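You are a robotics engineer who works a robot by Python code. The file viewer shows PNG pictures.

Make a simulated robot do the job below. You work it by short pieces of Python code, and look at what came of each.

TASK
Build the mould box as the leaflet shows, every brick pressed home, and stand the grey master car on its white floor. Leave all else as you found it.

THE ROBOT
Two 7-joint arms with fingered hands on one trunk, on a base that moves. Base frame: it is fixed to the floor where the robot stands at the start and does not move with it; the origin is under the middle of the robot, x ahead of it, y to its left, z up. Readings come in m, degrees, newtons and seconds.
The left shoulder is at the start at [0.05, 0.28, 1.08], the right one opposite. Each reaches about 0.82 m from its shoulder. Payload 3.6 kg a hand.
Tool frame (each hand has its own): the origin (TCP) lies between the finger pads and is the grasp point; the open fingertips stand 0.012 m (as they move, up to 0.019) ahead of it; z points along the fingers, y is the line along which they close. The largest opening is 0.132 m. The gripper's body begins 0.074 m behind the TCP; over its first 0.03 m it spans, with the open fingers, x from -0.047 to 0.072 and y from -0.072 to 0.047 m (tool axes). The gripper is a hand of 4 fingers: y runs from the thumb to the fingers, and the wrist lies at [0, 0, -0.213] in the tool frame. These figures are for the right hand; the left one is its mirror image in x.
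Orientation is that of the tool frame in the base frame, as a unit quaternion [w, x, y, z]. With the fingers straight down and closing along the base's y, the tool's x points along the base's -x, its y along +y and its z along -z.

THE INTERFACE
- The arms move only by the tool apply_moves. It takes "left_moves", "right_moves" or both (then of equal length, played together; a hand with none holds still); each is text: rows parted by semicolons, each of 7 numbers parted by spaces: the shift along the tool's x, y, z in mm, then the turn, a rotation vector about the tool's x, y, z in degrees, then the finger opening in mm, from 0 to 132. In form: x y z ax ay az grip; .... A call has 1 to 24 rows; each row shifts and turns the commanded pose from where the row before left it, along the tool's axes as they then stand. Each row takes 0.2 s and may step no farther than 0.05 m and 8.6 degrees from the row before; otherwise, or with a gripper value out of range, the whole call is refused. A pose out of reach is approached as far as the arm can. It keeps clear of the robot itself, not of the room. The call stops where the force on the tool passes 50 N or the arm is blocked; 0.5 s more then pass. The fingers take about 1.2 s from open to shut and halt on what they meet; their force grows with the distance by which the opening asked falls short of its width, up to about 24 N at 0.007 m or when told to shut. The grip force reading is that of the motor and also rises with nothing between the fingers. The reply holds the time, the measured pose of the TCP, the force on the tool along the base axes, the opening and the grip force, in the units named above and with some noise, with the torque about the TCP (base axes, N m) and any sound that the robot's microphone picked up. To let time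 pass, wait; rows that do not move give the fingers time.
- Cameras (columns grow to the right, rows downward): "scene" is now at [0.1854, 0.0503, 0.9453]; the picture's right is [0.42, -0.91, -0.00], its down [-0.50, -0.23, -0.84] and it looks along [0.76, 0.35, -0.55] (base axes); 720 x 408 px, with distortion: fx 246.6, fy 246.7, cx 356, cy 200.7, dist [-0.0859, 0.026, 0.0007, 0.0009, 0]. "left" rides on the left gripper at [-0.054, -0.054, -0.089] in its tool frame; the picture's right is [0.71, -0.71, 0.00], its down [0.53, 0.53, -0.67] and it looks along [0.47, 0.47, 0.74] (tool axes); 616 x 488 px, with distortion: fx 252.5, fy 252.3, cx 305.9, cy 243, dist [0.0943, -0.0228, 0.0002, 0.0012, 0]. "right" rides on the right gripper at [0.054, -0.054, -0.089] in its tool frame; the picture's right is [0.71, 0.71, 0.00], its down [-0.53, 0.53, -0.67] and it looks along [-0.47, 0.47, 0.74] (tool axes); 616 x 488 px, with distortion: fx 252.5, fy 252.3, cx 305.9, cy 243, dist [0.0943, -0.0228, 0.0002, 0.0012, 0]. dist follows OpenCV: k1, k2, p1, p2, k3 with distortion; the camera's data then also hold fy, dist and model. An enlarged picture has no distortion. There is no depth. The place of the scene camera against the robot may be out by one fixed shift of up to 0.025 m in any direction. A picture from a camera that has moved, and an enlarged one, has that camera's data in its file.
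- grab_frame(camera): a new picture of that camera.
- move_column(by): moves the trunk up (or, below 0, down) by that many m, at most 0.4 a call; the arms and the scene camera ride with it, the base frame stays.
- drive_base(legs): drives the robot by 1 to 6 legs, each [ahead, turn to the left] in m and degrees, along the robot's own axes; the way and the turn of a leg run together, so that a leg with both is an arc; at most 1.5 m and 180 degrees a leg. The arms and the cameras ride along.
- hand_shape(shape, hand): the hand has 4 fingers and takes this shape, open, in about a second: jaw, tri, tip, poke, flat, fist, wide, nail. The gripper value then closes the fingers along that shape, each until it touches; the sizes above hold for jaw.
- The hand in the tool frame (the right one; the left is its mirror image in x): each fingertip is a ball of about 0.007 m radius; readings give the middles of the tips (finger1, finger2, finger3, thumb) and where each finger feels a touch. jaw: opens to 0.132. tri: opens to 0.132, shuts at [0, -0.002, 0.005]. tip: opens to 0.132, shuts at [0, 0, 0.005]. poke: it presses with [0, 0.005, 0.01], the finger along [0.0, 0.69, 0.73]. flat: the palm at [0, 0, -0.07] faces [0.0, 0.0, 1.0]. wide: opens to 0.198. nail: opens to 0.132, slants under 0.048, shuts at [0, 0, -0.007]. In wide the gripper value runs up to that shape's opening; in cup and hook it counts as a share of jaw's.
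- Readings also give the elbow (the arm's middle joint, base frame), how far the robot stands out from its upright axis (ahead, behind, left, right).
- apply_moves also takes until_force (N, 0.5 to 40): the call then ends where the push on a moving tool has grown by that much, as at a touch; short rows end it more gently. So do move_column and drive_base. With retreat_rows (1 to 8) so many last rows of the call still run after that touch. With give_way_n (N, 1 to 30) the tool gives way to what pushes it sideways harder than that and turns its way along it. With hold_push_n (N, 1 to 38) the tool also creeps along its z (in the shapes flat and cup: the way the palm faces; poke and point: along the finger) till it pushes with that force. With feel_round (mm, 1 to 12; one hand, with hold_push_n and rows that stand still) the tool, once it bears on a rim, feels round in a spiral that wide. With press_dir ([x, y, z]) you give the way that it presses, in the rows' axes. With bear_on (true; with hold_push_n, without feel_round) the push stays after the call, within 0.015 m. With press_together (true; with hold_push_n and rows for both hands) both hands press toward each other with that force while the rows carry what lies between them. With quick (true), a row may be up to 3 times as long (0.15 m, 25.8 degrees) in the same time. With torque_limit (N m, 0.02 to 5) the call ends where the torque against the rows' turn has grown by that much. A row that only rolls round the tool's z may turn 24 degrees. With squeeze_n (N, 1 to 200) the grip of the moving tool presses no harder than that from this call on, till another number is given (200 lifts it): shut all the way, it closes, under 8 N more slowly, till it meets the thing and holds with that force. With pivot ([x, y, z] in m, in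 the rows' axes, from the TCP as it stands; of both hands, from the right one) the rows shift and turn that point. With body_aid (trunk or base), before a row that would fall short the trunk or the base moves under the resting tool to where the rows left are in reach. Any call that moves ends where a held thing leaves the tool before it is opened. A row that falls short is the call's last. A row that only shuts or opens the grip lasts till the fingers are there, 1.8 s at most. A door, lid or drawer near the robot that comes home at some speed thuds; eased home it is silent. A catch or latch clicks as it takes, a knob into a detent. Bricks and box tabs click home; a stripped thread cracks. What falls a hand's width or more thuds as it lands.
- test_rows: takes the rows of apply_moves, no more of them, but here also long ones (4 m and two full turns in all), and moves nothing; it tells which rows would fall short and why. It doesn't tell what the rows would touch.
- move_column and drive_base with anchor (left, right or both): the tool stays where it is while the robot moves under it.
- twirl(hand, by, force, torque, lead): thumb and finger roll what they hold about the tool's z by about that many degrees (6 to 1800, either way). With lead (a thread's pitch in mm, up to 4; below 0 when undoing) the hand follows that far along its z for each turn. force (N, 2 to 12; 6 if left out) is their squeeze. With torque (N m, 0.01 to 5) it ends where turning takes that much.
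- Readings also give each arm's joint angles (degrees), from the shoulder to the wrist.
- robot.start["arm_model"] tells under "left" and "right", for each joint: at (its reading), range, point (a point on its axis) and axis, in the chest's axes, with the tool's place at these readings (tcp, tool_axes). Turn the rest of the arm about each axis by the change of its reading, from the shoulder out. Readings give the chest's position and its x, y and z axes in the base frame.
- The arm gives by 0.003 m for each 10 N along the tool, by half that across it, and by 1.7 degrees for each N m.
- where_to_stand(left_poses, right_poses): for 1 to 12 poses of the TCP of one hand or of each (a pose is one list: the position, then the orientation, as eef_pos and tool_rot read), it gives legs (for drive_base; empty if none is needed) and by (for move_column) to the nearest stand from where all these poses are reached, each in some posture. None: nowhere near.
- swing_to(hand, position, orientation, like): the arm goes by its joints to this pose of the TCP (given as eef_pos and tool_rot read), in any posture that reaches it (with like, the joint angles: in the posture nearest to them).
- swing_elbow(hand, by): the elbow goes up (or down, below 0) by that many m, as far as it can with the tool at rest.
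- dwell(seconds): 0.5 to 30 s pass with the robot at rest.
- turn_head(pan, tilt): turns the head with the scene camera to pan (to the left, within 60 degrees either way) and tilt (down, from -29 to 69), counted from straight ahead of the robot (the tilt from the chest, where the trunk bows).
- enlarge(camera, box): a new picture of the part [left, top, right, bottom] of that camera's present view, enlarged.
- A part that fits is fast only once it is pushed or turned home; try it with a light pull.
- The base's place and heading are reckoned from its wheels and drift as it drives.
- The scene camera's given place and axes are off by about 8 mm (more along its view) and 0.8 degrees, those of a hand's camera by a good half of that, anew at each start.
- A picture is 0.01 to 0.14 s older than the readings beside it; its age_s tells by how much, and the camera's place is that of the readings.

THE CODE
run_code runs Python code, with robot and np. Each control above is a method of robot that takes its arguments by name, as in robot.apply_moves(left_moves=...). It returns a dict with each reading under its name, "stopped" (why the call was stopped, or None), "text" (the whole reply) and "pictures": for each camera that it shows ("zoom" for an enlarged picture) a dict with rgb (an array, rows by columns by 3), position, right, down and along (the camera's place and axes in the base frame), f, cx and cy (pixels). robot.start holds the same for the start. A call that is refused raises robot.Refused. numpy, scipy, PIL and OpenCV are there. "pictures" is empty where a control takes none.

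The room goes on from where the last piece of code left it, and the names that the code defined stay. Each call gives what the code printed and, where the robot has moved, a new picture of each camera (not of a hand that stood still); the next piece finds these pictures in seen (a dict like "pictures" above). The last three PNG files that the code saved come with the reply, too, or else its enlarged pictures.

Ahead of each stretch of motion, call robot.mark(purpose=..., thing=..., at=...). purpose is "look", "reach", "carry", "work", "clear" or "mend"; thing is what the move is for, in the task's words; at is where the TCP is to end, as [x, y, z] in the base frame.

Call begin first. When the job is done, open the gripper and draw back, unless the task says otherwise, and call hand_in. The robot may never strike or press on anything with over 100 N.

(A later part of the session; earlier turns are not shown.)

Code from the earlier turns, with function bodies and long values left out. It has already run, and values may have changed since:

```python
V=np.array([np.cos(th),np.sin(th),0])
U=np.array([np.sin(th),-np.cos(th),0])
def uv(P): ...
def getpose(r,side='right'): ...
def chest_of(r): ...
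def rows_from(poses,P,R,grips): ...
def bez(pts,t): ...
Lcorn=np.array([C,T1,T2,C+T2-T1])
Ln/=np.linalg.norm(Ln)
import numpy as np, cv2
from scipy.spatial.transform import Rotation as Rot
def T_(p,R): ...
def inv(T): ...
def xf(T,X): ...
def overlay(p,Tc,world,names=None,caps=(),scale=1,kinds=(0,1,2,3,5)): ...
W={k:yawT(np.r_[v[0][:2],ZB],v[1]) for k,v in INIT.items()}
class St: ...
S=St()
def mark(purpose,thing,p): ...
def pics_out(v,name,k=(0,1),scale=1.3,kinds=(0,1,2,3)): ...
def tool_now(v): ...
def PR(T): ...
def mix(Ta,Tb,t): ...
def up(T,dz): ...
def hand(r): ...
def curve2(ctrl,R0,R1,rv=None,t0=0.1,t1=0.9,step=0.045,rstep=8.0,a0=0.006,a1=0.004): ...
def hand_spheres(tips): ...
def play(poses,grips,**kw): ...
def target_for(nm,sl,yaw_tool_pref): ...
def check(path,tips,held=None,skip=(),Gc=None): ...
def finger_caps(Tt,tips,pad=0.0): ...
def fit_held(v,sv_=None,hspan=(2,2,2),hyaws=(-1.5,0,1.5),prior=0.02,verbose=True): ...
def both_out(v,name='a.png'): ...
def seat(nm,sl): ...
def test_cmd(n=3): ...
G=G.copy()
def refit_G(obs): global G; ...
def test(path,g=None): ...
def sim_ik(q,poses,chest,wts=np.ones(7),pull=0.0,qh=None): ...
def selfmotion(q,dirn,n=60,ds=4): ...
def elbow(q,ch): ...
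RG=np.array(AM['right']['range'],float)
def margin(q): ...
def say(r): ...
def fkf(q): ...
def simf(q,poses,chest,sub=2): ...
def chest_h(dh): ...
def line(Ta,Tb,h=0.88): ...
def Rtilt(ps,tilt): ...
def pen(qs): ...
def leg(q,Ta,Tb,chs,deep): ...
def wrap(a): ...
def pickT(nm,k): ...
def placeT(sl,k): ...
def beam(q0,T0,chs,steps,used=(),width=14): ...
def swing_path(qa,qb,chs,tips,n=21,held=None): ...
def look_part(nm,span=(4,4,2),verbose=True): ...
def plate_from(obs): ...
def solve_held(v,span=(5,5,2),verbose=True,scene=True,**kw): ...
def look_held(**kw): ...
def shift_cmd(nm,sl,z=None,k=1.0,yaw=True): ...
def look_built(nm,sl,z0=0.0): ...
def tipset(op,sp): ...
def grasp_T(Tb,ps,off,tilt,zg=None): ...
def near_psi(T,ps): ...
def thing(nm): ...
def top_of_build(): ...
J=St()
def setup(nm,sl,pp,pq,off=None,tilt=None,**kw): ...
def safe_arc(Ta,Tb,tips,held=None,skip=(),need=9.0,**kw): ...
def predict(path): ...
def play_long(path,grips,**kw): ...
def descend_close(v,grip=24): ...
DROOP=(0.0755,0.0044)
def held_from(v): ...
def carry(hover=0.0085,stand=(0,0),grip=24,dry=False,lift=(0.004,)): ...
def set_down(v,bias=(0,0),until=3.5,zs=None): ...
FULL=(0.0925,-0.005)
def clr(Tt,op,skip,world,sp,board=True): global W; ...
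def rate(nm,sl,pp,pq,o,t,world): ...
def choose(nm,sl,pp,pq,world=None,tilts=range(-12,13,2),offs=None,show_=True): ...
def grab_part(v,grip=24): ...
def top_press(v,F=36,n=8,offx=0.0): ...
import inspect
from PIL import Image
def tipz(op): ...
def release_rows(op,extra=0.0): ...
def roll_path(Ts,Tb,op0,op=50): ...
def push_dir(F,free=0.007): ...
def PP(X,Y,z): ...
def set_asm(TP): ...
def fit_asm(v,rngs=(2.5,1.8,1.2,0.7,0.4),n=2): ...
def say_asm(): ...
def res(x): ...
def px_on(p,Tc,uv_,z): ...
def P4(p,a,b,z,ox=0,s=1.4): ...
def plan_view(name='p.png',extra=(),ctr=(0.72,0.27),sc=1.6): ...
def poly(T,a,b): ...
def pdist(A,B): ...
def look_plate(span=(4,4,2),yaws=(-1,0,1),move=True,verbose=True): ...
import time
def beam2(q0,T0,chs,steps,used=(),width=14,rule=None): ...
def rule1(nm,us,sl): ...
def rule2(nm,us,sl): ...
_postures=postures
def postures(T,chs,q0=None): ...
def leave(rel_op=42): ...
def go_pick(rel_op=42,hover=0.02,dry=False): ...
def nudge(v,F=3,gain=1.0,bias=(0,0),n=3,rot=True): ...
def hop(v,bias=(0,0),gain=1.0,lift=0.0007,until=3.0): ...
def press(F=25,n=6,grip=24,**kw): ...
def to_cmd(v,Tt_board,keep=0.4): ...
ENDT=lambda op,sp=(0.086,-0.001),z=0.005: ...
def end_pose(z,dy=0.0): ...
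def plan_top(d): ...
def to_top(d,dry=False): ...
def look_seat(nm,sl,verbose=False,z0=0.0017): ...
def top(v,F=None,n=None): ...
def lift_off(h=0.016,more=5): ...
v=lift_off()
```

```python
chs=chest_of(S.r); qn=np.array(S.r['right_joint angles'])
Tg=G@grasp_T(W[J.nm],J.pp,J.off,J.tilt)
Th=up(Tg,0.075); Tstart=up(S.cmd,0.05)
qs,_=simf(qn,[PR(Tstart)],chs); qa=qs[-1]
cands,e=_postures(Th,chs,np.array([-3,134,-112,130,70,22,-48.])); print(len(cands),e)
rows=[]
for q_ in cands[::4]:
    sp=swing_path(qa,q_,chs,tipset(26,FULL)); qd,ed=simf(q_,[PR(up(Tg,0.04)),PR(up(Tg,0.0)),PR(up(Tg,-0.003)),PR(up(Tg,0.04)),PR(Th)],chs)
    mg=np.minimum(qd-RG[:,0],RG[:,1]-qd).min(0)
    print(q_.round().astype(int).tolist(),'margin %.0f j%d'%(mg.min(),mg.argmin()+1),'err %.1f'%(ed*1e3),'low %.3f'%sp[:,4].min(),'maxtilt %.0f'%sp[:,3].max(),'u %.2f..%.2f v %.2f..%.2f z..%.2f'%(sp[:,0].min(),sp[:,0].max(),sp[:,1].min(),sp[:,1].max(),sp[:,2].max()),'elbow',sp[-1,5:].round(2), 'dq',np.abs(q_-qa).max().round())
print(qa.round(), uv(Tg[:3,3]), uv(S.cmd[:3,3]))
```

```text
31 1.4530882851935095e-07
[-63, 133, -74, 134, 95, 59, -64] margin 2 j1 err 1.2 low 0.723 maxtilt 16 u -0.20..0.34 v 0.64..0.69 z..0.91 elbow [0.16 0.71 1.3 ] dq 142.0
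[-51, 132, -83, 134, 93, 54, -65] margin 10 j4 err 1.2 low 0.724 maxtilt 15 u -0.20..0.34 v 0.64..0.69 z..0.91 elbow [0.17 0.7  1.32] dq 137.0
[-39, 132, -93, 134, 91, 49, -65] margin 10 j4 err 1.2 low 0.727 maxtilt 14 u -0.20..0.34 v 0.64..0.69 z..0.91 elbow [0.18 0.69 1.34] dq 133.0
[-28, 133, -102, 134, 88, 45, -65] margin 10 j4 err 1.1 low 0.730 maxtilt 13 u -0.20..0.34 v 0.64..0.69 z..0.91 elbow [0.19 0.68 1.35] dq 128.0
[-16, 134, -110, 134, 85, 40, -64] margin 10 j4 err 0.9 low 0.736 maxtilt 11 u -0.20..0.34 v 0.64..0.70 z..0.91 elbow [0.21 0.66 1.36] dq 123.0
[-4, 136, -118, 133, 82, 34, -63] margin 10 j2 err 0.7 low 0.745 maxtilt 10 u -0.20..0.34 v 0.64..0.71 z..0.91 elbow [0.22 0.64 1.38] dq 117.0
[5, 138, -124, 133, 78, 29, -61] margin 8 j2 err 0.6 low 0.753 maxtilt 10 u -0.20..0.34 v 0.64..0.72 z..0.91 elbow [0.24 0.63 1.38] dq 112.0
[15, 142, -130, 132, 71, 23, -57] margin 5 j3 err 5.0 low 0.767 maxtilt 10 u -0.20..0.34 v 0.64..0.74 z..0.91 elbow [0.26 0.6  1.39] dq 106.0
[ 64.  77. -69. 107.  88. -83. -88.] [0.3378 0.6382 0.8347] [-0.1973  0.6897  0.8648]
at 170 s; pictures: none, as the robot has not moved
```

```python
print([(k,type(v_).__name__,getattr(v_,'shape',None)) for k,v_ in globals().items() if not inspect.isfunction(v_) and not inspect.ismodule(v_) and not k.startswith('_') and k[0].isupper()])
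import os; print(sorted(os.listdir('.'),key=os.path.getmtime)[:60])
```

```text
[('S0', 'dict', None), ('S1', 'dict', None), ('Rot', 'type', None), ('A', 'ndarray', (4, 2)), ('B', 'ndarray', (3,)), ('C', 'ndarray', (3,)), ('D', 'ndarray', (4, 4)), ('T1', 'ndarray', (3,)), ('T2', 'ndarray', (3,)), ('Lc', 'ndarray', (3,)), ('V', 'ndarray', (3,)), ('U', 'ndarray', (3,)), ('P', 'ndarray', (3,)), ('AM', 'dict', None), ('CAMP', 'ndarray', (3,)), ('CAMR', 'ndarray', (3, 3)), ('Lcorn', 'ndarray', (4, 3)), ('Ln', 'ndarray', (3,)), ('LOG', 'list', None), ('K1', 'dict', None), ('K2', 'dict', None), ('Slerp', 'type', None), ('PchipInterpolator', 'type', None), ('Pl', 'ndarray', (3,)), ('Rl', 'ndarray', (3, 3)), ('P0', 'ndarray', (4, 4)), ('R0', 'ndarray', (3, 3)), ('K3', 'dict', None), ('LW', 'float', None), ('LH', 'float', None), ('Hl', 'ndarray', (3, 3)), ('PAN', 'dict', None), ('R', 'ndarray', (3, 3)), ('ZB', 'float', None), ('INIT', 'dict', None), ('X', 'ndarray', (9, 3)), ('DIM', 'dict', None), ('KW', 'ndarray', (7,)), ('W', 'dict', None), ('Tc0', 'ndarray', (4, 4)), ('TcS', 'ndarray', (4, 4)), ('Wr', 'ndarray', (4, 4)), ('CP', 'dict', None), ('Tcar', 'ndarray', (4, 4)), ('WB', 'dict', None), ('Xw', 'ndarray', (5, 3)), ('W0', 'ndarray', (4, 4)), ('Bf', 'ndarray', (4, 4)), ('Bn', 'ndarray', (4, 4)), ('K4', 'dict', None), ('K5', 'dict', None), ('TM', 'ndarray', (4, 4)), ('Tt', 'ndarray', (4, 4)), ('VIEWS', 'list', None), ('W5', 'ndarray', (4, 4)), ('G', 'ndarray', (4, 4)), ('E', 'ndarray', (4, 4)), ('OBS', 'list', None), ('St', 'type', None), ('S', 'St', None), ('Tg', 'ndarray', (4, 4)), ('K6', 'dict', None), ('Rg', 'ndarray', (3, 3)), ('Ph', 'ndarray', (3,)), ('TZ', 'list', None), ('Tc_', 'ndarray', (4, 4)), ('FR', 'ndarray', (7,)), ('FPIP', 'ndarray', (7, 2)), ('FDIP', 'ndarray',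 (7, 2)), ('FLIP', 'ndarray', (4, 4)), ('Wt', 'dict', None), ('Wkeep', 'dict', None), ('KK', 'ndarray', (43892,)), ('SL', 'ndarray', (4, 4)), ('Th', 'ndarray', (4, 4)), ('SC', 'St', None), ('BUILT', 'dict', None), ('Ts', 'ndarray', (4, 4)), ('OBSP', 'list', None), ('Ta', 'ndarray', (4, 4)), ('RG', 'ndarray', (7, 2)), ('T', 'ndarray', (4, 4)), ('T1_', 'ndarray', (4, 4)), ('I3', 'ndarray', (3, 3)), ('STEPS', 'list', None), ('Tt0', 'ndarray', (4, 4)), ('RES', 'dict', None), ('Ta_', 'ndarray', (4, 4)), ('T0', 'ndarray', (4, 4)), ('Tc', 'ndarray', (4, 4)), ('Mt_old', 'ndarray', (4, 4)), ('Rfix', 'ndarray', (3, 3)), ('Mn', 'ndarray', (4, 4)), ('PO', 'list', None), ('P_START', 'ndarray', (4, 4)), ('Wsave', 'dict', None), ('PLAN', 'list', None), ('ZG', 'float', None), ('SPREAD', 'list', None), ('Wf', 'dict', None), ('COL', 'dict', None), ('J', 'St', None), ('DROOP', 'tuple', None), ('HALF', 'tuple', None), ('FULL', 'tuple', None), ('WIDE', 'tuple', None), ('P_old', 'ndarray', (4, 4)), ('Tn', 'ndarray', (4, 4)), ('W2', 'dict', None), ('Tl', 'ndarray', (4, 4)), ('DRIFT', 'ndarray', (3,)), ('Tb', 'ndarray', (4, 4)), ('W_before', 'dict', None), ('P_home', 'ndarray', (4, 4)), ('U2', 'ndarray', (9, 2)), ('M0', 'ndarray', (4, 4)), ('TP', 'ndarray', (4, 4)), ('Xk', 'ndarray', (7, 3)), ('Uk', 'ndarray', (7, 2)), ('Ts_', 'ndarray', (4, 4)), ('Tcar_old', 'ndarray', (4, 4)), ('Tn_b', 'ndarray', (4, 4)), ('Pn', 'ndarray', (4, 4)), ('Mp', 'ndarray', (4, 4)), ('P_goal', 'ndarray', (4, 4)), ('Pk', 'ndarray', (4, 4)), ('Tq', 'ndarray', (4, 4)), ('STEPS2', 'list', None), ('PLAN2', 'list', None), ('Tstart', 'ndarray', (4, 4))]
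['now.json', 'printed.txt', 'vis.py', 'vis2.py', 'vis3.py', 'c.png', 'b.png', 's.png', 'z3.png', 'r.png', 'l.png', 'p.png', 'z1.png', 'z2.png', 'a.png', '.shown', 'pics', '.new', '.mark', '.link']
at 170 s; pictures: none, as the robot has not moved
```

```python
print(np.round([uv(c) for c in Lcorn],3), np.round(uv(Ln),2))
def hand_pts(T):
    X,R,_=hand_spheres(tipset(42,FULL)); X=np.r_[X,[[0.054,-0.054,-0.089],[0,0,-0.1],[0,0,-0.15],[0,0,-0.213]]]; R=np.r_[R,[0.035,0.05,0.05,0.06]]
    return xf(T,X),R
def leaf_dist(T):
    Xw,R=hand_pts(T); g=np.array([Lcorn[0]*(1-a)*(1-b)+Lcorn[1]*a*(1-b)+Lcorn[2]*a*b+Lcorn[3]*(1-a)*b for a in np.linspace(0,1,25) for b in np.linspace(0,1,25)])
    return float((np.linalg.norm(Xw[:,None]-g[None],axis=2).min(1)-R).min())
print('leaflet distance at pick',leaf_dist(Tg),leaf_dist(up(Tg,0.11)))
# row paths with the arm's own IK
def try_path(Ta,q0,Tb,h,bulge,tilt_mid,t0,t1,flip=0):
    A,B=Ta[:3,3],Tb[:3,3]; c=[A,np.r_[A[:2],h],np.r_[(A[:2]*.7+B[:2]*.3)+V[:2]*bulge,h],np.r_[(A[:2]*.3+B[:2]*.7)+V[:2]*bulge,h],np.r_[B[:2],h],B]
    rv=Rot.from_matrix(Tb[:3,:3]@Ta[:3,:3].T).as_rotvec(); out=[]
    for t in np.linspace(0,1,25)[1:]:
        s=np.clip((t-t0)/(t1-t0),0,1); Rm=Rot.from_rotvec(rv*s).as_matrix()@Ta[:3,:3]
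        out.append((bez(c,t),Rot.from_rotvec(np.radians(tilt_mid)*np.sin(np.pi*t)**2).as_matrix()@Rm))
    qs,e=simf(q0,out+[PR(up(Tb,-0.023))],chs); m=np.minimum(qs-RG[:,0],RG[:,1]-qs).min(0)
    return m.min()-e*5e3,m.argmin()+1,qs[-1],e,out,qs
res_=[]
for pp,tl,of in ((J.pp,-10,-0.004),(J.pp+180,10,0.004)):
    Tg2=G@grasp_T(W[J.nm],pp,of,tl)
    for h in (0.90,0.96):
        for bulge in (-0.05,0,0.06,0.15):
            for tu in (-30,-15,0,15,30):
                for tv in (-30,-15,0,15,30):
                    sc,j,qe,e,_,_=try_path(S.cmd,qn,up(Tg2,0.02),h,bulge,U*tu+V*tv,0.1,0.9); res_.append((round(sc,1),int(j),round(pp),h,bulge,tu,tv,qe.round().astype(int).tolist(),round(e*1e3,1)))
res_.sort(reverse=True)
for x in res_[:12]: print(x)
```

```text
[[0.637 0.59  0.819]
 [0.491 0.566 1.081]
 [0.427 0.974 1.085]
 [0.573 0.998 0.823]] [0.86 0.13 0.49]
leaflet distance at pick 0.07501322594131096 0.05395681722099724
(np.float64(-4.4), 3, 136, 0.9, 0.06, -15, -15, [33, 127, -146, 127, 100, 26, -84], np.float64(1.1))
(np.float64(-10.3), 2, 136, 0.9, 0.15, 15, 0, [33, 127, -146, 127, -80, -26, 96], np.float64(2.1))
(np.float64(-10.8), 4, 136, 0.9, 0.15, 30, 30, [14, 122, -131, 128, -78, -33, 99], np.float64(2.4))
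(np.float64(-12.4), 2, 136, 0.9, 0.15, 15, -15, [33, 127, -146, 127, -80, -25, 96], np.float64(2.5))
(np.float64(-13.9), 2, 316, 0.9, 0.15, 15, 0, [34, 127, -146, 127, -80, -25, -84], np.float64(2.8))
(np.float64(-15.0), 2, 316, 0.9, 0.15, 15, 15, [34, 127, -147, 127, -80, -25, -84], np.float64(3.0))
(np.float64(-15.2), 3, 136, 0.9, 0.06, 0, 30, [34, 127, -147, 127, 100, 25, -84], np.float64(3.1))
(np.float64(-15.6), 2, 136, 0.9, 0, -15, -15, [32, 127, -145, 127, 100, 26, -84], np.float64(3.1))
(np.float64(-17.4), 2, 136, 0.9, 0, -30, -30, [32, 126, -145, 127, 100, 26, -84], np.float64(3.7))
(np.float64(-17.8), 2, 136, 0.9, 0.15, 15, 15, [32, 126, -145, 127, -80, -26, 96], np.float64(3.6))
(np.float64(-22.6), 2, 136, 0.9, 0.06, -30, -30, [32, 126, -145, 127, 100, 26, -84], np.float64(4.7))
(np.float64(-22.9), 2, 136, 0.9, 0.06, -15, -30, [32, 127, -145, 127, 100, 26, -84], np.float64(4.6))
at 170 s; pictures: none, as the robot has not moved
```

```python
def swing(T,like):
    q_=Rot.from_matrix(T[:3,:3]).as_quat(); r=robot.swing_to(hand='right',position=[float(x) for x in T[:3,3]],orientation=[float(q_[3]),float(q_[0]),float(q_[1]),float(q_[2])],like=[float(x) for x in like])
    S.r=r; S.cmd=T.copy(); P,R=getpose(r)
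    print('t',r['time'],'off',np.round((P-T[:3,3])*1e3,1),'F',r['right_wrist_force'],'q',r['right_joint angles'],'stopped',r['stopped'],[l for l in r['text'].split('\n') if l.startswith(('heard','chest pos'))]); return r
Th=up(Tg,0.10); Tstart=S.cmd.copy(); Tstart[2,3]=0.94; Tstart[:3,3]+=U*0.03
mark('reach',thing(J.nm),Tg[:3,3])
path=[]
for kz,kx in ((0.2,0.03),(0.6,0.3),(0.9,0.7),(1,1)):
    T=mix(S.cmd,Tstart,kx); T[2,3]=S.cmd[2,3]+(Tstart[2,3]-S.cmd[2,3])*kz; path.append(PR(T))
r=play(path,42); S.free=False
try: r=swing(Th,[0,136,-120,133,80,30,-62])
except robot.Refused as e: print('refused',e)
```

```text
t 171.4 pos [0.5825, 0.4073, 0.9391] off [ 0.7  0.9 -0.9] F [0.0, 0.3, 0.8] Tq [0.0, 0.0, 0.0] open 0.0398 grip 0.1 q [63, 84, -66, 114, 91, -84, -88] | []
t 176.5 off [1.5 0.4 0.5] F [-0.6, 0.5, -0.8] q [-4.0, 141.7, -119.7, 133.6, 72.1, 34.3, -55.1] stopped None ['chest position: [0.1632, 0.0441, 1.167]']
at 177 s; pictures: scene, right
```

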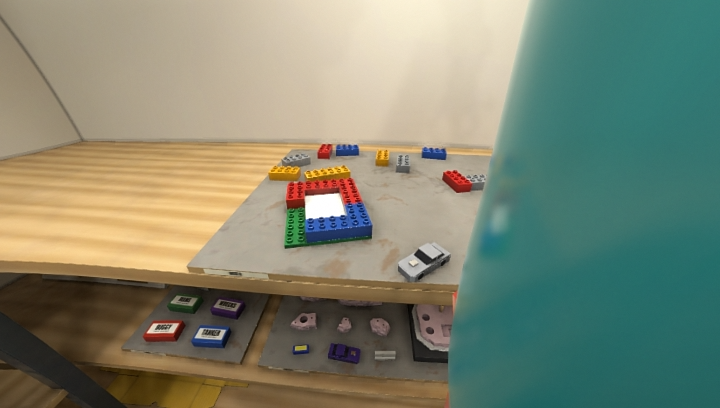

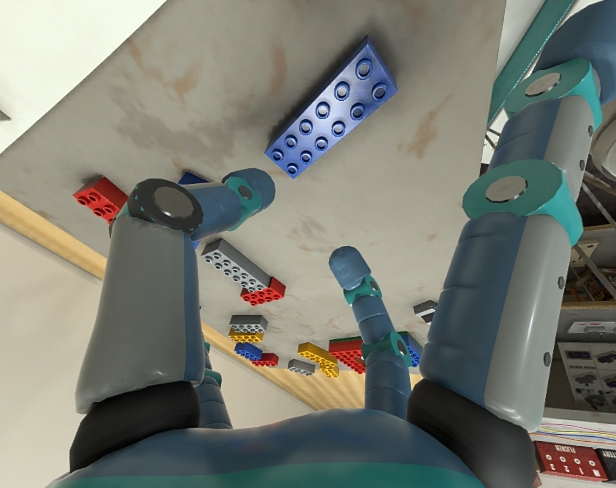

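```python
print(np.round((test_cmd()-S.cmd[:3,3])*1e3,1))
v=look_part(J.nm,span=(8,8,0))
Tc_=to_cmd(v,grasp_T(W[J.nm],J.pp,J.off,J.tilt)); h=S.cmd[2,3]-Tc_[2,3]
path=[]
for z,kx in ((0.088,0.3),(0.06,0.75),(0.036,0.95),(0.024,1),(0.02,1)):
    T=mix(S.cmd,Tc_,kx); T[2,3]=Tc_[2,3]+z; path.append(PR(T))
print(predict(path+[PR(Tc_)]), test(path+[PR(Tc_)]))
r=play(path,42); v=look_part(J.nm); pics_out(v,'a.png',k=(0,),scale=1.0)
```

```text
[-0.5  0.2 -0.1]
fit px: {'B6a': (0.48, 478)}
B6a seen off by [3.  0.8 1. ] yaw -0.01 in tool ([21.65, -1.74, 121.32], 'yaw 0.23', 'zaxis deg', [-9.98, 0.11])
([8, 122, -125, 128, 101, 33, -79], 'least margin 7 (j2)', 'err 0.4') every row is in reach
t 177.9 pos [0.7231, -0.0808, 0.8525] off [ 1.7  0.9 -1.7] F [0.0, 0.6, 0.1] Tq [-0.02, 0.03, 0.01] open 0.04 grip 0.1 q [3, 126, -122, 129, 97, 33, -76] | []
fit px: {'B6a': (0.48, 438)}
B6a seen off by [4.  0.7 0.2] yaw -0.10 in tool ([11.05, 0.53, 38.55], 'yaw -0.21', 'zaxis deg', [-9.74, -0.31])
at 178 s; pictures: scene, right, a.png
```

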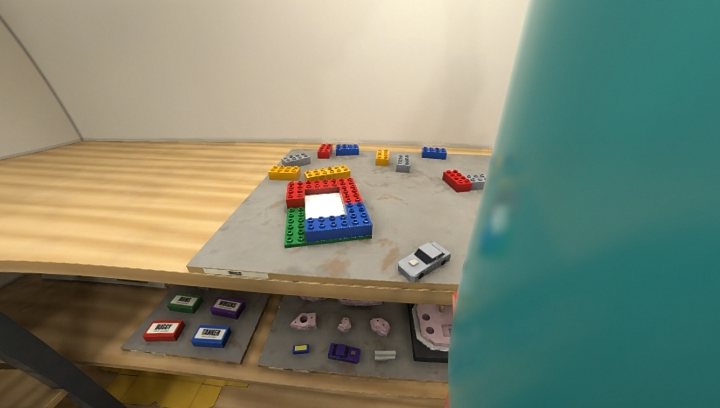

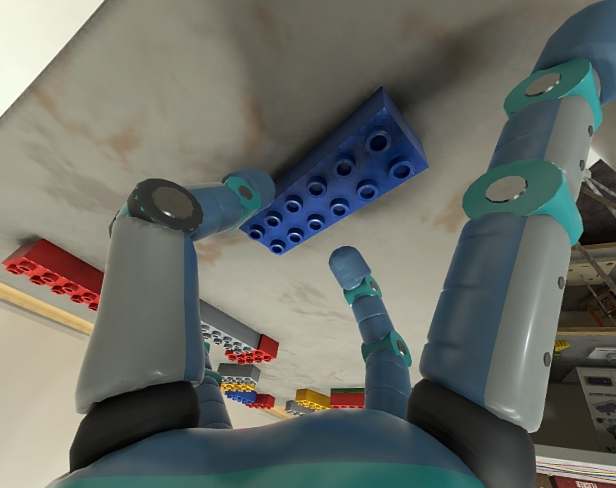

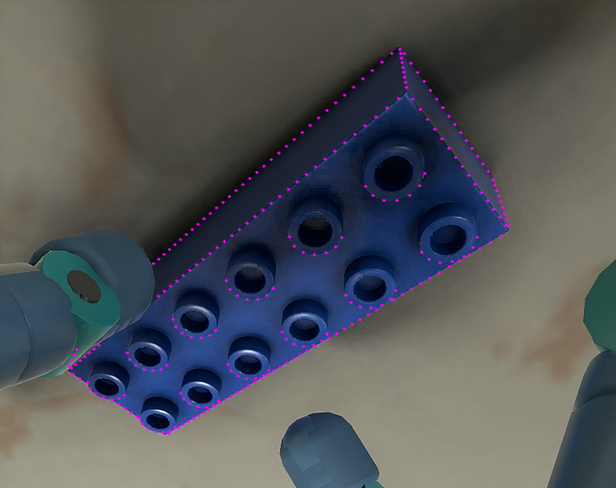

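```python
v=grab_part(v)
if v:
    Tt=target_for(J.nm,J.sl,J.pq); so=W['P'][:3,:3]@np.array([-0.005,0.005,0]); Th=G@up(Tt,0.0085); Th[:3,3]+=G[:3,:3]@so
    Ttop=Th.copy(); Ttop[2,3]=0.942
    chs=chest_of(S.r); cands,e=postures(Ttop,chs); q_=cands[np.argmin(abs(cands[:,2]+70))]; print(q_.round())
    qs,e=simf(q_,[PR(mix(Ttop,Th,k)) for k in (.3,.6,1)]+[PR(up(Th,-0.02))],chs); print(qs[-1].round(),e)
    lift=[PR(up(S.cmd,z)) for z in (0.005,0.022,0.055,0.085,0.10)]; print(predict(lift))
    mark('carry',thing(J.nm),(G@Tt)[:3,3])
    r=play(lift,24); hand(r)
    try: r=swing(Ttop,q_); hand(r)
    except robot.Refused as e: print('refused',e)
```

```text
t 179.9 pos [0.722, -0.0808, 0.8353] off [ 0.6  0.9 -0.4] F [0.7, -0.1, -1.2] Tq [-0.02, 0.02, -0.02] open 0.0281 grip 14.0 q [4, 122, -122, 128, 100, 35, -78] | ['right_touch: [-, [-0.0002, 0.0165, 0.0048], -, [-0.0002, -0.0147, 0.0046]]']
t 179.9 open 0.0281 grip 14.0 tips [[87.5, -0.2, -1.6], [-0.2, 20.9, 5.1], [-90.0, -0.2, -4.3], [0.4, -18.9, 5.8]] touch [None, [-0.0002, 0.0165, 0.0048], None, [-0.0002, -0.0147, 0.0046]]
fit px: {'B6a': (0.76, 401)}
B6a seen off by [2.8 0.9 1.1] yaw 0.27 in tool ([8.59, 1.01, 20.36], 'yaw 0.06', 'zaxis deg', [-9.94, 0.23])
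[ 68.  78. -70. 130.  79. -85.  26.]
[ 57.  70. -77. 123.  62. -77.  28.] 0.0005404656111130519
([-6, 141, -118, 133, 72, 35, -54], 'least margin 6 (j2)', 'err 0.6')
t 181.3 pos [0.7217, -0.0801, 0.9361] off [0.3 1.6 0.4] F [-0.4, 1.5, -0.1] Tq [0.01, 0.0, 0.04] open 0.0281 grip 13.3 q [-6, 142, -117, 133, 72, 35, -54] | ['right_touch: [-, [0.0002, 0.0174, 0.0045], -, [-0.0005, -0.0153, 0.006]]']
t 181.3 open 0.0281 grip 13.3 tips [[78.2, 0.1, 4.5], [-0.2, 20.9, 5.1], [-76.4, -0.1, 3.6], [0.4, -18.9, 5.8]] touch [None, [0.0002, 0.0174, 0.0045], None, [-0.0005, -0.0153, 0.006]]
refused it found no way there; nothing moved
at 181 s; pictures: scene, right, 783_zoom.png
```

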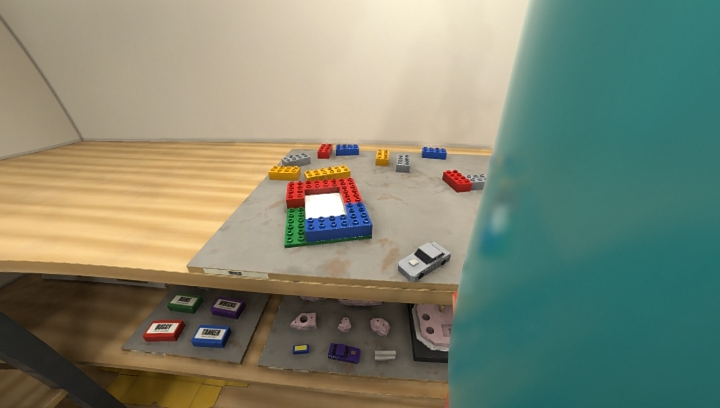

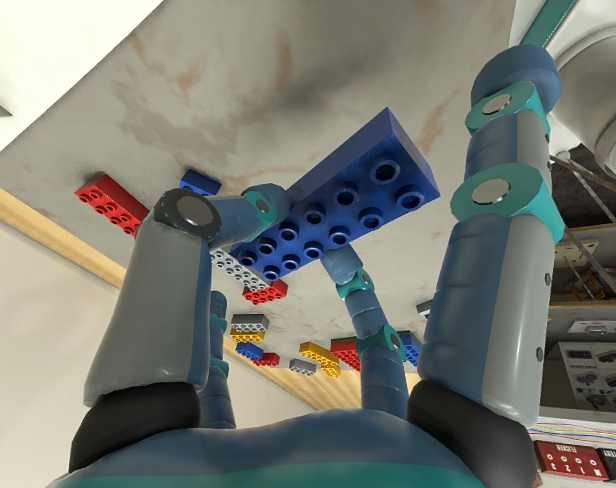

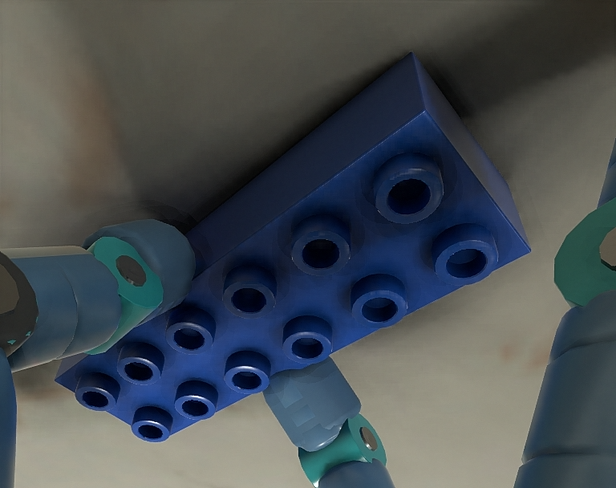

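```python
chs=chest_of(S.r); done=False
for du,dv,z,kt,j3 in ((0.0,0.03,0.942,1,-75),(0.03,0.05,0.94,1,-72),(0.05,0.07,0.94,0.5,-72),(0.05,0.07,0.925,0.0,-85),(0.10,0.08,0.93,0.0,-85),(0.15,0.1,0.93,0.0,-90)):
    Tu=T_(Th[:3,3]+U*du+V*dv,G[:3,:3]@Rtilt(J.pq,-10*kt)); Tu[2,3]=z
    cands,e=postures(Tu,chs); q_=cands[np.argmin(abs(cands[:,2]-j3))]
    qs,e=simf(q_,[PR(mix(Tu,Th,k)) for k in (.3,.6,1)]+[PR(up(Th,-0.02))],chs); print(du,dv,z,q_.round(),qs[-1].round(),round(e*1e3,1))
    try: r=swing(Tu,q_); hand(r); done=True; break
    except robot.Refused as e: print('refused',e)
```

```text
0.0 0.03 0.942 [ 71.  81. -75. 126.  80. -81.  20.] [ 61.  70. -82. 123.  63. -74.  30.] 0.6
refused it found no way there; nothing moved
0.03 0.05 0.94 [ 66.  88. -71. 129.  80. -79.  16.] [ 58.  70. -79. 123.  62. -76.  29.] 0.7
refused it found no way there; nothing moved
0.05 0.07 0.94 [ 65.  94. -72. 126.  87. -75.   7.] [ 59.  70. -80. 123.  62. -76.  29.] 1.1
refused it found no way there; nothing moved
0.05 0.07 0.925 [ 73.  93. -85. 122.  92. -69.   2.] [ 68.  71. -91. 123.  64. -70.  32.] 1.1
refused it found no way there; nothing moved
0.1 0.08 0.93 [ 71. 103. -86. 128.  92. -67.  -3.] [ 67.  71. -90. 123.  64. -70.  32.] 1.8
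refused it found no way there; nothing moved
0.15 0.1 0.93 [ 69. 113. -89. 129.  93. -63. -11.] [ 67.  71. -90. 123.  64. -70.  32.] 2.9
refused it found no way there; nothing moved
at 181 s; pictures: scene
```

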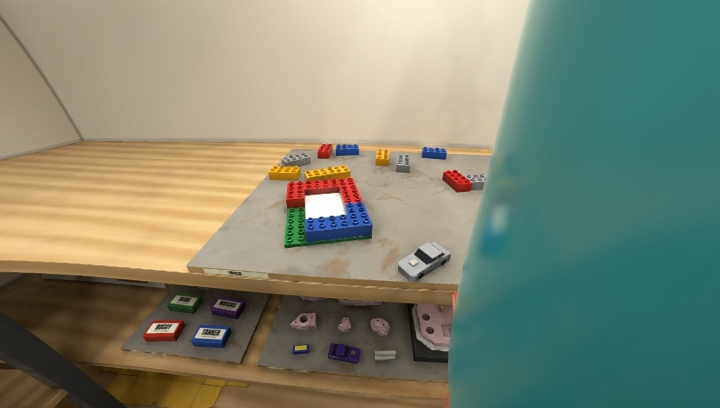

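```python
qn=np.array(S.r['right_joint angles']); chs=chest_of(S.r)
def path2(Ta,Tb,h,bulge,tilt_mid,t0=0.1,t1=0.9,n=22):
    A,B=Ta[:3,3],Tb[:3,3]; c=[A,np.r_[(A[:2]*.85+B[:2]*.15)+V[:2]*bulge,h],np.r_[(A[:2]*.35+B[:2]*.65)+V[:2]*bulge,h],np.r_[B[:2],h],np.r_[B[:2],h],B]
    rv=Rot.from_matrix(Tb[:3,:3]@Ta[:3,:3].T).as_rotvec(); out=[]
    for t in np.linspace(0,1,n+1)[1:]:
        s=np.clip((t-t0)/(t1-t0),0,1); Rm=Rot.from_rotvec(rv*s).as_matrix()@Ta[:3,:3]
        out.append((bez(c,t),Rot.from_rotvec(np.radians(tilt_mid)*np.sin(np.pi*min(1,t/0.7))**2).as_matrix()@Rm))
    return out
res_=[]
for bulge in (0,0.06,0.12,0.2):
    for tu in (-20,-10,0,10,20):
        for tv in (-20,-10,0,10,20):
            p_=path2(S.cmd,Th,0.92,bulge,U*tu+V*tv); qs,e=simf(qn,p_+[PR(up(Th,-0.02))],chs); m=np.minimum(qs-RG[:,0],RG[:,1]-qs)[3:].min(0)
            res_.append((float(round(m.min()-e*3e3,1)),int(m.argmin()+1),bulge,tu,tv,qs[-1].round().astype(int).tolist(),float(round(e*1e3,1)),int(np.abs(np.diff(qs,axis=0)).max()),int(np.abs(qs[:,5]).min())))
res_.sort(reverse=True)
for x in res_[:25]: print(x)
print([x for x in res_ if x[3]==0 and x[4]==0])
```

```text
(-21.0, 2, 0.12, 0, 0, [33, 60, -46, 122, 54, -95, 17], 7.0, 15, 0)
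(-108.3, 4, 0.12, 0, -20, [42, 65, -58, 123, 58, -87, 22], 36.5, 25, 2)
(-150.6, 2, 0.06, 0, 20, [94, 65, -124, 123, 67, -52, 42], 50.4, 85, 1)
(-184.6, 2, 0.2, 10, -10, [-66, 147, 40, 124, 80, -43, 31], 61.5, 104, 7)
(-184.6, 1, 0.2, -10, 20, [-66, 147, 40, 124, 80, -43, 31], 61.5, 90, 1)
(-186.1, 2, 0, -10, 10, [-66, 147, 40, 124, 80, -43, 31], 62.0, 22, 1)
(-186.2, 2, 0, -10, -20, [-66, 147, 40, 124, 80, -43, 31], 62.1, 72, 10)
(-186.3, 2, 0, -20, -20, [-66, 147, 40, 124, 80, -43, 31], 62.1, 31, 7)
(-191.9, 2, 0.06, -10, 10, [-65, 147, 39, 124, 81, -43, 31], 64.0, 34, 1)
(-191.9, 2, 0.06, -10, -20, [-65, 147, 39, 124, 81, -43, 31], 64.0, 30, 6)
(-191.9, 2, 0.06, -20, 20, [-65, 147, 39, 124, 81, -43, 31], 64.0, 26, 0)
(-195.4, 2, 0.12, 0, -10, [-65, 146, 39, 124, 81, -44, 31], 65.3, 43, 3)
(-196.7, 2, 0.12, -10, 20, [-64, 147, 39, 124, 81, -43, 31], 65.6, 29, 1)
(-200.3, 1, 0.2, 0, 10, [-65, 146, 40, 124, 80, -44, 30], 66.9, 25, 5)
(-202.0, 2, 0.2, 0, 20, [-64, 146, 39, 124, 81, -43, 30], 67.4, 77, 6)
(-202.1, 4, 0, -20, 20, [-65, 146, 39, 124, 81, -44, 30], 67.5, 24, 0)
(-204.1, 4, 0, -10, -10, [-64, 147, 38, 125, 81, -43, 30], 68.0, 29, 7)
(-204.5, 4, 0, -10, 20, [-63, 147, 38, 125, 81, -43, 30], 68.2, 116, 3)
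(-209.4, 2, 0.06, -20, -20, [-64, 146, 39, 125, 81, -43, 30], 69.8, 53, 0)
(-217.7, 2, 0.2, 10, -20, [34, 61, -47, 122, 54, -94, 18], 73.1, 24, 6)
(-245.4, 4, 0, 0, 20, [101, 60, -134, 122, 67, -44, 46], 82.3, 34, 3)
(-289.6, 4, 0, -20, -10, [78, 70, -103, 123, 65, -64, 35], 96.6, 53, 13)
(-299.5, 5, 0.06, -10, -10, [-64, 146, 38, 125, 81, -43, 30], 99.8, 88, 2)
(-305.3, 2, 0.12, 10, -20, [-65, 147, 39, 124, 81, -43, 31], 101.9, 117, 19)
(-356.0, 2, 0.06, 10, 0, [-63, 146, 38, 125, 81, -43, 30], 118.7, 60, 9)
[(-21.0, 2, 0.12, 0, 0, [33, 60, -46, 122, 54, -95, 17], 7.0, 15, 0), (-422.2, 2, 0.2, 0, 0, [-64, 146, 31, 102, -70, 38, 169], 140.8, 71, 3), (-747.5, 4, 0, 0, 0, [-28, 146, -34, 135, 162, 3, -79], 249.2, 39, 3), (-773.4, 2, 0.06, 0, 0, [-22, 147, -42, 143, 162, 9, -82], 257.9, 41, 2)]
at 181 s; pictures: none, as the robot has not moved
```

```python
res_=[]; u0,v0,_=uv(S.cmd[:3,3]); t0=time.time()
for u_ in (-0.05,0.05,0.13,0.2):
    for v_ in (0.72,0.80,0.87):
        for z in (0.93,0.98):
            Tu=T_(U*u_+V*v_+[0,0,z],G[:3,:3]@Rtilt(J.pq+4,-10))
            cands,e=_postures(Tu,chs,np.array([55,110,-90,115,100,-45,-10.]))
            if cands is None: continue
            for q_ in cands[::5]:
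                if q_[5]>0 or abs(q_[4]-90)>80: continue
                sp=swing_path(qn,q_,chs,tipset(26,DROOP),n=11); sink=min(z,0.936)-sp[:,2].min()
                if sink>0.075: continue
                qs,e=simf(q_,line(Tu,Th,0.90)+[PR(up(Th,-0.02))],chs); m=np.minimum(qs-RG[:,0],RG[:,1]-qs).min(0)
                res_.append((float(round(sink,3)),u_,v_,z,q_.round().astype(int).tolist(),'end',qs[-1].round().astype(int).tolist(),int(m.min()),float(round(e*1e3,1)),'tilt',int(sp[:,3].max()),'umax',float(round(sp[:,0].max(),2))))
print(time.time()-t0,len(res_))
good=[x for x in res_ if x[7]>=6 and x[8]<3.5]; good.sort()
for x in good[:25]: print(x)
```

```text
23.254703521728516 123
(0.019, 0.2, 0.87, 0.98, [46, 139, -94, 105, 125, -43, -83], 'end', [42, 66, -59, 123, 58, -87, 22], 7, 3.1, 'tilt', 19, 'umax', 0.34)
(0.023, 0.2, 0.87, 0.98, [60, 140, -100, 105, 115, -49, -78], 'end', [57, 70, -78, 123, 62, -77, 29], 7, 1.7, 'tilt', 18, 'umax', 0.34)
(0.025, 0.2, 0.87, 0.98, [72, 141, -105, 104, 108, -55, -75], 'end', [69, 70, -92, 123, 64, -69, 32], 6, 1.4, 'tilt', 18, 'umax', 0.34)
(0.03, 0.2, 0.87, 0.93, [47, 134, -100, 104, 122, -35, -80], 'end', [48, 68, -67, 123, 60, -83, 25], 8, 2.5, 'tilt', 17, 'umax', 0.34)
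(0.032, 0.13, 0.8, 0.93, [21, 137, -76, 124, 111, -25, -54], 'end', [35, 61, -48, 122, 55, -93, 18], 7, 3.4, 'tilt', 12, 'umax', 0.34)
(0.033, 0.2, 0.87, 0.93, [62, 135, -108, 104, 113, -41, -76], 'end', [62, 70, -84, 123, 63, -73, 30], 7, 1.8, 'tilt', 17, 'umax', 0.34)
(0.033, 0.2, 0.87, 0.93, [88, 140, -120, 103, 98, -54, -71], 'end', [85, 68, -113, 123, 66, -59, 38], 6, 1.8, 'tilt', 17, 'umax', 0.34)
(0.034, 0.13, 0.87, 0.98, [43, 134, -83, 108, 117, -46, -67], 'end', [46, 67, -64, 123, 59, -84, 24], 11, 2.0, 'tilt', 16, 'umax', 0.34)
(0.034, 0.2, 0.87, 0.93, [73, 137, -114, 104, 106, -46, -73], 'end', [73, 70, -97, 123, 64, -67, 34], 7, 1.5, 'tilt', 17, 'umax', 0.34)
(0.038, 0.13, 0.8, 0.93, [36, 136, -85, 124, 103, -31, -50], 'end', [47, 67, -64, 123, 59, -84, 25], 6, 1.9, 'tilt', 11, 'umax', 0.34)
(0.04, 0.13, 0.87, 0.98, [58, 134, -92, 108, 110, -52, -63], 'end', [58, 70, -79, 123, 62, -76, 29], 10, 1.2, 'tilt', 15, 'umax', 0.34)
(0.043, 0.13, 0.8, 0.93, [51, 136, -95, 124, 97, -38, -48], 'end', [59, 70, -79, 123, 62, -76, 29], 6, 1.4, 'tilt', 11, 'umax', 0.34)
(0.043, 0.13, 0.87, 0.98, [71, 134, -99, 108, 104, -56, -62], 'end', [68, 71, -91, 123, 64, -70, 32], 10, 1.1, 'tilt', 15, 'umax', 0.34)
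(0.044, 0.13, 0.87, 0.93, [40, 129, -86, 108, 113, -38, -64], 'end', [48, 68, -66, 123, 60, -83, 25], 10, 2.3, 'tilt', 14, 'umax', 0.34)
(0.046, 0.05, 0.8, 0.98, [35, 133, -65, 124, 105, -46, -40], 'end', [41, 65, -58, 123, 58, -88, 22], 10, 2.1, 'tilt', 10, 'umax', 0.34)
(0.046, 0.05, 0.87, 0.98, [24, 128, -57, 107, 115, -48, -54], 'end', [36, 62, -51, 123, 56, -92, 19], 14, 2.9, 'tilt', 14, 'umax', 0.34)
(0.046, 0.13, 0.8, 0.93, [63, 137, -103, 124, 93, -43, -47], 'end', [68, 71, -91, 123, 64, -70, 32], 6, 1.3, 'tilt', 11, 'umax', 0.34)
(0.046, 0.13, 0.87, 0.98, [86, 136, -108, 108, 98, -63, -60], 'end', [80, 69, -106, 123, 65, -62, 36], 10, 1.5, 'tilt', 15, 'umax', 0.34)
(0.047, 0.13, 0.87, 0.98, [101, 138, -115, 107, 92, -71, -59], 'end', [91, 66, -121, 123, 66, -54, 41], 9, 2.4, 'tilt', 16, 'umax', 0.34)
(0.048, 0.13, 0.8, 0.93, [78, 139, -112, 124, 89, -51, -47], 'end', [79, 69, -106, 123, 65, -62, 36], 6, 1.4, 'tilt', 11, 'umax', 0.34)
(0.049, 0.13, 0.87, 0.93, [55, 129, -97, 108, 107, -42, -61], 'end', [60, 70, -81, 123, 62, -75, 29], 10, 1.7, 'tilt', 14, 'umax', 0.34)
(0.052, 0.13, 0.87, 0.93, [67, 130, -105, 107, 103, -46, -60], 'end', [69, 70, -92, 123, 64, -69, 33], 10, 1.5, 'tilt', 13, 'umax', 0.34)
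(0.053, 0.05, 0.8, 0.98, [50, 132, -76, 124, 100, -52, -38], 'end', [52, 69, -71, 123, 61, -80, 27], 10, 1.3, 'tilt', 10, 'umax', 0.34)
(0.053, 0.05, 0.87, 0.98, [39, 125, -68, 107, 109, -52, -51], 'end', [46, 67, -63, 123, 59, -85, 24], 14, 1.7, 'tilt', 13, 'umax', 0.34)
(0.054, 0.05, 0.8, 0.93, [22, 129, -61, 123, 98, -37, -33], 'end', [39, 64, -54, 123, 57, -90, 21], 11, 2.1, 'tilt', 10, 'umax', 0.34)
at 181 s; pictures: none, as the robot has not moved
```

```python
done=False
for u_,v_,z,j3 in ((0.12,0.83,0.94,-93),(0.13,0.87,0.98,-92),(0.2,0.87,0.93,-108),(0.2,0.87,0.98,-100)):
    Tu=T_(U*u_+V*v_+[0,0,z],G[:3,:3]@Rtilt(J.pq+4,-10))
    cands,e=_postures(Tu,chs,np.array([55,130,-95,115,100,-45,-50.])); cands=cands[cands[:,5]<0]; q_=cands[np.argmin(abs(cands[:,2]-j3)+0.3*abs(cands[:,0]-55))]
    sp=swing_path(qn,q_,chs,tipset(26,DROOP),n=11); print(u_,v_,z,q_.round(),'lowest',sp[:,2].min().round(3))
    try: r=swing(Tu,q_); hand(r); done=True; break
    except robot.Refused as e: print('refused',e)
if done:
    def glide(Ta,Tb,h,**kw):
        A,B=Ta[:3,3],Tb[:3,3]; return curve2([A,np.r_[A[:2]*.6+B[:2]*.4,h],np.r_[B[:2],h],np.r_[B[:2],h],B],Ta[:3,:3],Tb[:3,:3],**kw)
    path=glide(S.cmd,Th,0.895,a0=0.012,a1=0.004)+[PR(Th)]
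    print(len(path),predict(path+[PR(up(Th,-0.02))]),test(path)); print([c[:2] for c in check(path,tipset(26,DROOP),J.nm,())])
```

```text
0.12 0.83 0.94 [ 53. 133. -93. 118. 102. -42. -53.] lowest 0.885
refused it found no way there; nothing moved
0.13 0.87 0.98 [ 57. 134. -91. 108. 110. -51. -64.] lowest 0.897
refused it found no way there; nothing moved
0.2 0.87 0.93 [  59.  135. -107.  104.  114.  -40.  -76.] lowest 0.897
refused it found no way there; nothing moved
0.2 0.87 0.98 [  60.  140. -100.  105.  115.  -49.  -78.] lowest 0.913
refused it found no way there; nothing moved
at 181 s; pictures: scene
```

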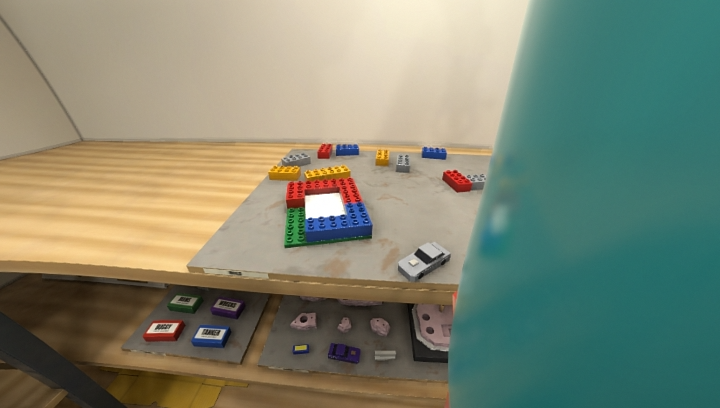

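```python
done=False
tries=[(Tstart,[63,84,-66,114,91,-84,-88])]
for u_,v_,z,j3 in ((-0.1,0.72,1.0,-65),(0.0,0.8,1.03,-70),(0.13,0.87,1.04,-85)):
    Tu=T_(U*u_+V*v_+[0,0,z],G[:3,:3]@Rtilt(J.pq+4,-10))
    cands,e=_postures(Tu,chs,np.array([55,120,-75,115,100,-65,-30.])); cands=cands[cands[:,5]<0]; q_=cands[np.argmin(abs(cands[:,2]-j3)+0.5*abs(cands[:,0]-55))]; tries.append((Tu,q_))
for Tu,q_ in tries:
    sp=swing_path(qn,np.array(q_,float),chs,tipset(26,DROOP),n=11); print(uv(Tu[:3,3]).round(2),np.round(q_),'lowest',sp[:,2].min().round(3))
    try: r=swing(Tu,q_); hand(r); done=True; break
    except robot.Refused as e: print('refused',repr(e))
```

```text
[-0.17  0.69  0.94] [ 63  84 -66 114  91 -84 -88] lowest 0.787
refused Refused('it found no way there; nothing moved')
[-0.1   0.72  1.  ] [ 63. 105. -64. 128.  91. -77.  -5.] lowest 0.835
refused Refused('it found no way there; nothing moved')
[-0.    0.8   1.03] [ 60. 126. -69. 121. 102. -68. -33.] lowest 0.875
refused Refused('it found no way there; nothing moved')
[0.13 0.87 1.04] [ 60. 138. -84. 106. 113. -62. -66.] lowest 0.908
refused Refused('it found no way there; nothing moved')
at 181 s; pictures: scene
```

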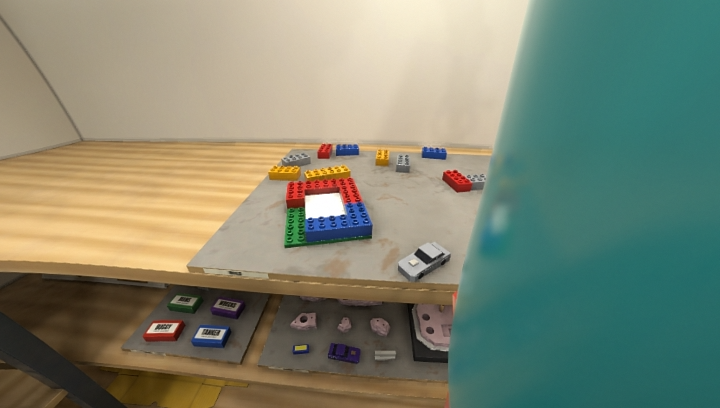

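```python
from scipy.optimize import differential_evolution, minimize
Ta_=S.cmd.copy(); a_uv=uv(Ta_[:3,3]); b_uv=uv(Th[:3,3]); print(a_uv,b_uv, chs[0])
def path3(x,n=22):
    # two free control points and a tilt bump
    c=[Ta_[:3,3],U*x[0]+V*x[1]+[0,0,x[2]],U*x[3]+V*x[4]+[0,0,x[5]],np.r_[Th[:2,3]+V[:2]*0.02,0.90],up(Th,0.035)[:3,3]]
    rv=Rot.from_matrix(Th[:3,:3]@Ta_[:3,:3].T).as_rotvec(); out=[]
    for t in np.linspace(0,1,n+1)[1:]:
        b1=np.sin(np.pi*min(1,t/0.5))**2; b2=np.sin(np.pi*np.clip((t-0.2)/0.6,0,1))**2
        out.append((bez(c,t),Rot.from_rotvec(np.radians((U*x[6]+V*x[7])*b1+(U*x[8]+V*x[9])*b2)).as_matrix()@Rot.from_rotvec(rv*t).as_matrix()@Ta_[:3,:3]))
    return out
def cost3(x,detail=False):
    p_=path3(x); qs,e=simf(qn,p_+[PR(Th),PR(up(Th,-0.02))],chs); m=np.minimum(qs-RG[:,0],RG[:,1]-qs)
    Ps=np.array([p for p,_ in p_]); low=Ps[:,2].min(); umax=(Ps@U).max()
    need=np.minimum(9,5+np.arange(len(qs))*1.0)[:,None]
    c=np.maximum(0,need-m).max(1).sum()+e*4e3+max(0,0.885-low)*3e3+max(0,umax-0.345)*3e3+max(0,np.abs(np.diff(np.vstack([qn,qs]),axis=0)).max()-14)+0.1*abs(qs[-1,2]+72)+0.04*np.abs(x[6:]).sum()+np.linalg.norm(np.diff(Ps,axis=0),axis=1).sum()*8
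    return (c,qs,e) if detail else c
bnds=[(0.15,0.36),(0.64,1.0),(0.84,1.0),(-0.15,0.25),(0.66,1.0),(0.84,1.0),(-20,20),(-20,20),(-20,20),(-20,20)]
t0=time.time(); x0=np.array([0.27,0.8,0.9,0.05,0.85,0.9,0,0,0,0]); print(cost3(x0),time.time()-t0)
sol=differential_evolution(cost3,bnds,x0=x0,popsize=5,maxiter=45,seed=1,polish=False,tol=0,callback=lambda *a,**k: time.time()-t0>100)
c,qs,e=cost3(sol.x,True); print(sol.x.round(3),c,e,time.time()-t0); print(qs.round().astype(int).tolist())
```

```text
[0.3382 0.6424 0.9357] [-0.1788  0.6142  0.8487] [0.1632 0.0441 1.1662]
475.82039742531447 0.04706716537475586
[ 0.357  0.784  0.842  0.091  0.925  0.914 -0.454 -8.908  5.574  0.399] 14.760626194419348 0.0008904484665688418 93.2803864479065
[[-5, 139, -113, 130, 74, 32, -51], [-5, 138, -107, 128, 75, 26, -47], [-5, 138, -101, 127, 76, 18, -43], [-7, 137, -93, 126, 76, 11, -38], [-11, 137, -84, 125, 74, 7, -31], [-14, 138, -76, 125, 73, 4, -26], [-12, 138, -72, 125, 75, 1, -24], [-1, 136, -74, 126, 74, -6, -23], [7, 134, -75, 128, 68, -12, -16], [12, 132, -73, 130, 65, -18, -10], [15, 130, -68, 132, 65, -25, -6], [17, 126, -62, 133, 67, -34, -4], [19, 120, -56, 133, 70, -43, -2], [22, 113, -51, 133, 72, -52, 0], [25, 105, -47, 132, 73, -62, 2], [29, 97, -46, 131, 72, -71, 5], [33, 90, -46, 130, 71, -78, 9], [37, 83, -47, 129, 70, -84, 12], [40, 77, -48, 128, 68, -88, 16], [43, 72, -50, 128, 67, -91, 19], [44, 69, -51, 127, 66, -93, 21], [44, 68, -51, 127, 65, -94, 22], [41, 66, -54, 124, 60, -91, 22], [40, 64, -55, 123, 57, -89, 21]]
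at 181 s; pictures: none, as the robot has not moved
```

```python
p_=path3(sol.x); full_p=p_+[PR(Th)]
print([uv(p).round(3).tolist() for p,_ in p_])
rng_=np.random.default_rng(0)
for i in range(8):
    ch2=(chs[0]+rng_.normal(0,0.003,3),Rot.from_rotvec(rng_.normal(0,0.004,3)).as_matrix()@chs[1]); qs,e=simf(qn+rng_.normal(0,0.7,7),full_p,ch2,sub=2+i%3)
    print(qs[-1].round().astype(int).tolist(),round(e*1e3,1),np.minimum(qs-RG[:,0],RG[:,1]-qs)[2:].min().round(),np.abs(np.diff(qs,axis=0)).max().round())
print(test(full_p)); print(rows_from(full_p,*PR(S.cmd),[24]*len(full_p)))
print([c[:2] for c in check(full_p,tipset(26,DROOP),J.nm,())], min(leaf_dist(T_(*p)) for p in p_[:8]))
```

```text
[[0.338, 0.668, 0.921], [0.332, 0.693, 0.909], [0.319, 0.715, 0.901], [0.302, 0.736, 0.895], [0.28, 0.754, 0.891], [0.254, 0.768, 0.889], [0.225, 0.778, 0.888], [0.194, 0.785, 0.888], [0.16, 0.787, 0.889], [0.125, 0.785, 0.89], [0.089, 0.78, 0.892], [0.053, 0.771, 0.893], [0.017, 0.758, 0.894], [-0.017, 0.743, 0.895], [-0.05, 0.725, 0.896], [-0.081, 0.706, 0.895], [-0.108, 0.686, 0.895], [-0.132, 0.667, 0.893], [-0.151, 0.649, 0.892], [-0.166, 0.633, 0.889], [-0.176, 0.621, 0.887], [-0.179, 0.614, 0.884]]
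[43, 66, -56, 124, 60, -89, 22] 0.9 10.0 11.0
[40, 65, -51, 124, 60, -92, 20] 0.4 9.0 11.0
[39, 64, -51, 124, 59, -92, 20] 0.2 9.0 11.0
[45, 66, -59, 124, 60, -89, 23] 0.9 9.0 9.0
[41, 66, -53, 125, 60, -92, 22] 0.4 8.0 10.0
[45, 68, -60, 125, 60, -86, 24] 0.2 11.0 9.0
[43, 67, -57, 125, 60, -89, 23] 0.8 10.0 12.0
[42, 65, -55, 125, 60, -91, 22] 0.4 8.0 11.0
every row is in reach
-19.91 -11.23 18.89 0.686 0.347 0.318 24.0; -22.63 -4.74 15.68 1.721 0.907 0.135 24.0; -24.30 1.63 12.38 2.240 1.170 0.043 24.0; -24.95 7.59 8.84 2.072 1.060 0.073 24.0; -24.61 13.01 5.32 1.306 0.518 0.216 24.0; -23.36 17.90 2.30 0.299 -0.611 0.435 24.0; -21.33 22.36 0.28 -0.754 -1.634 0.663 24.0; -18.70 26.43 -0.66 -1.520 -2.222 0.826 24.0; -15.59 30.04 -0.78 -1.741 -2.213 0.867 24.0; -12.13 33.05 -0.57 -1.345 -1.610 0.767 24.0; -8.50 35.36 -0.54 -0.462 -0.581 0.555 24.0; -4.92 36.91 -1.06 -0.014 0.304 0.444 24.0; -1.43 37.67 -1.73 -0.166 0.834 0.473 24.0; 1.93 37.64 -2.04 -0.258 1.182 0.491 24.0; 5.01 36.77 -1.98 -0.273 1.270 0.494 24.0; 7.65 35.03 -1.62 -0.211 1.077 0.482 24.0; 9.67 32.39 -1.09 -0.090 0.644 0.459 24.0; 10.93 28.82 -0.54 0.047 0.117 0.432 24.0; 11.31 24.32 -0.04 0.075 0.007 0.427 24.0; 10.69 18.86 0.52 0.075 0.007 0.427 24.0; 8.94 12.44 1.18 0.075 0.007 0.427 24.0; 5.92 5.05 1.92 0.075 0.007 0.427 24.0; 6.07 -0.14 34.47 -0.000 -0.000 -0.000 24.0
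[(85.7, 'B6b'), (61.3, 'B6b'), (42.9, 'B6b'), (35.4, 'B6b'), (32.1, 'B6b'), (27.4, 'G6'), (28.3, 'G6'), (29.8, 'G6'), (31.1, 'G6'), (31.7, 'R4c'), (33.6, 'R4c'), (53.0, 'R4c'), (64.8, 'G4b'), (65.4, 'R6a'), (40.7, 'R6a'), (30.0, 'B4a'), (28.2, 'B4a'), (27.1, 'B4c'), (25.8, 'B4c'), (25.9, 'B4c'), (23.4, 'B4c'), (22.1, 'R4a'), (4.5, 'P')] 0.06181877392515581
at 181 s; pictures: scene
```

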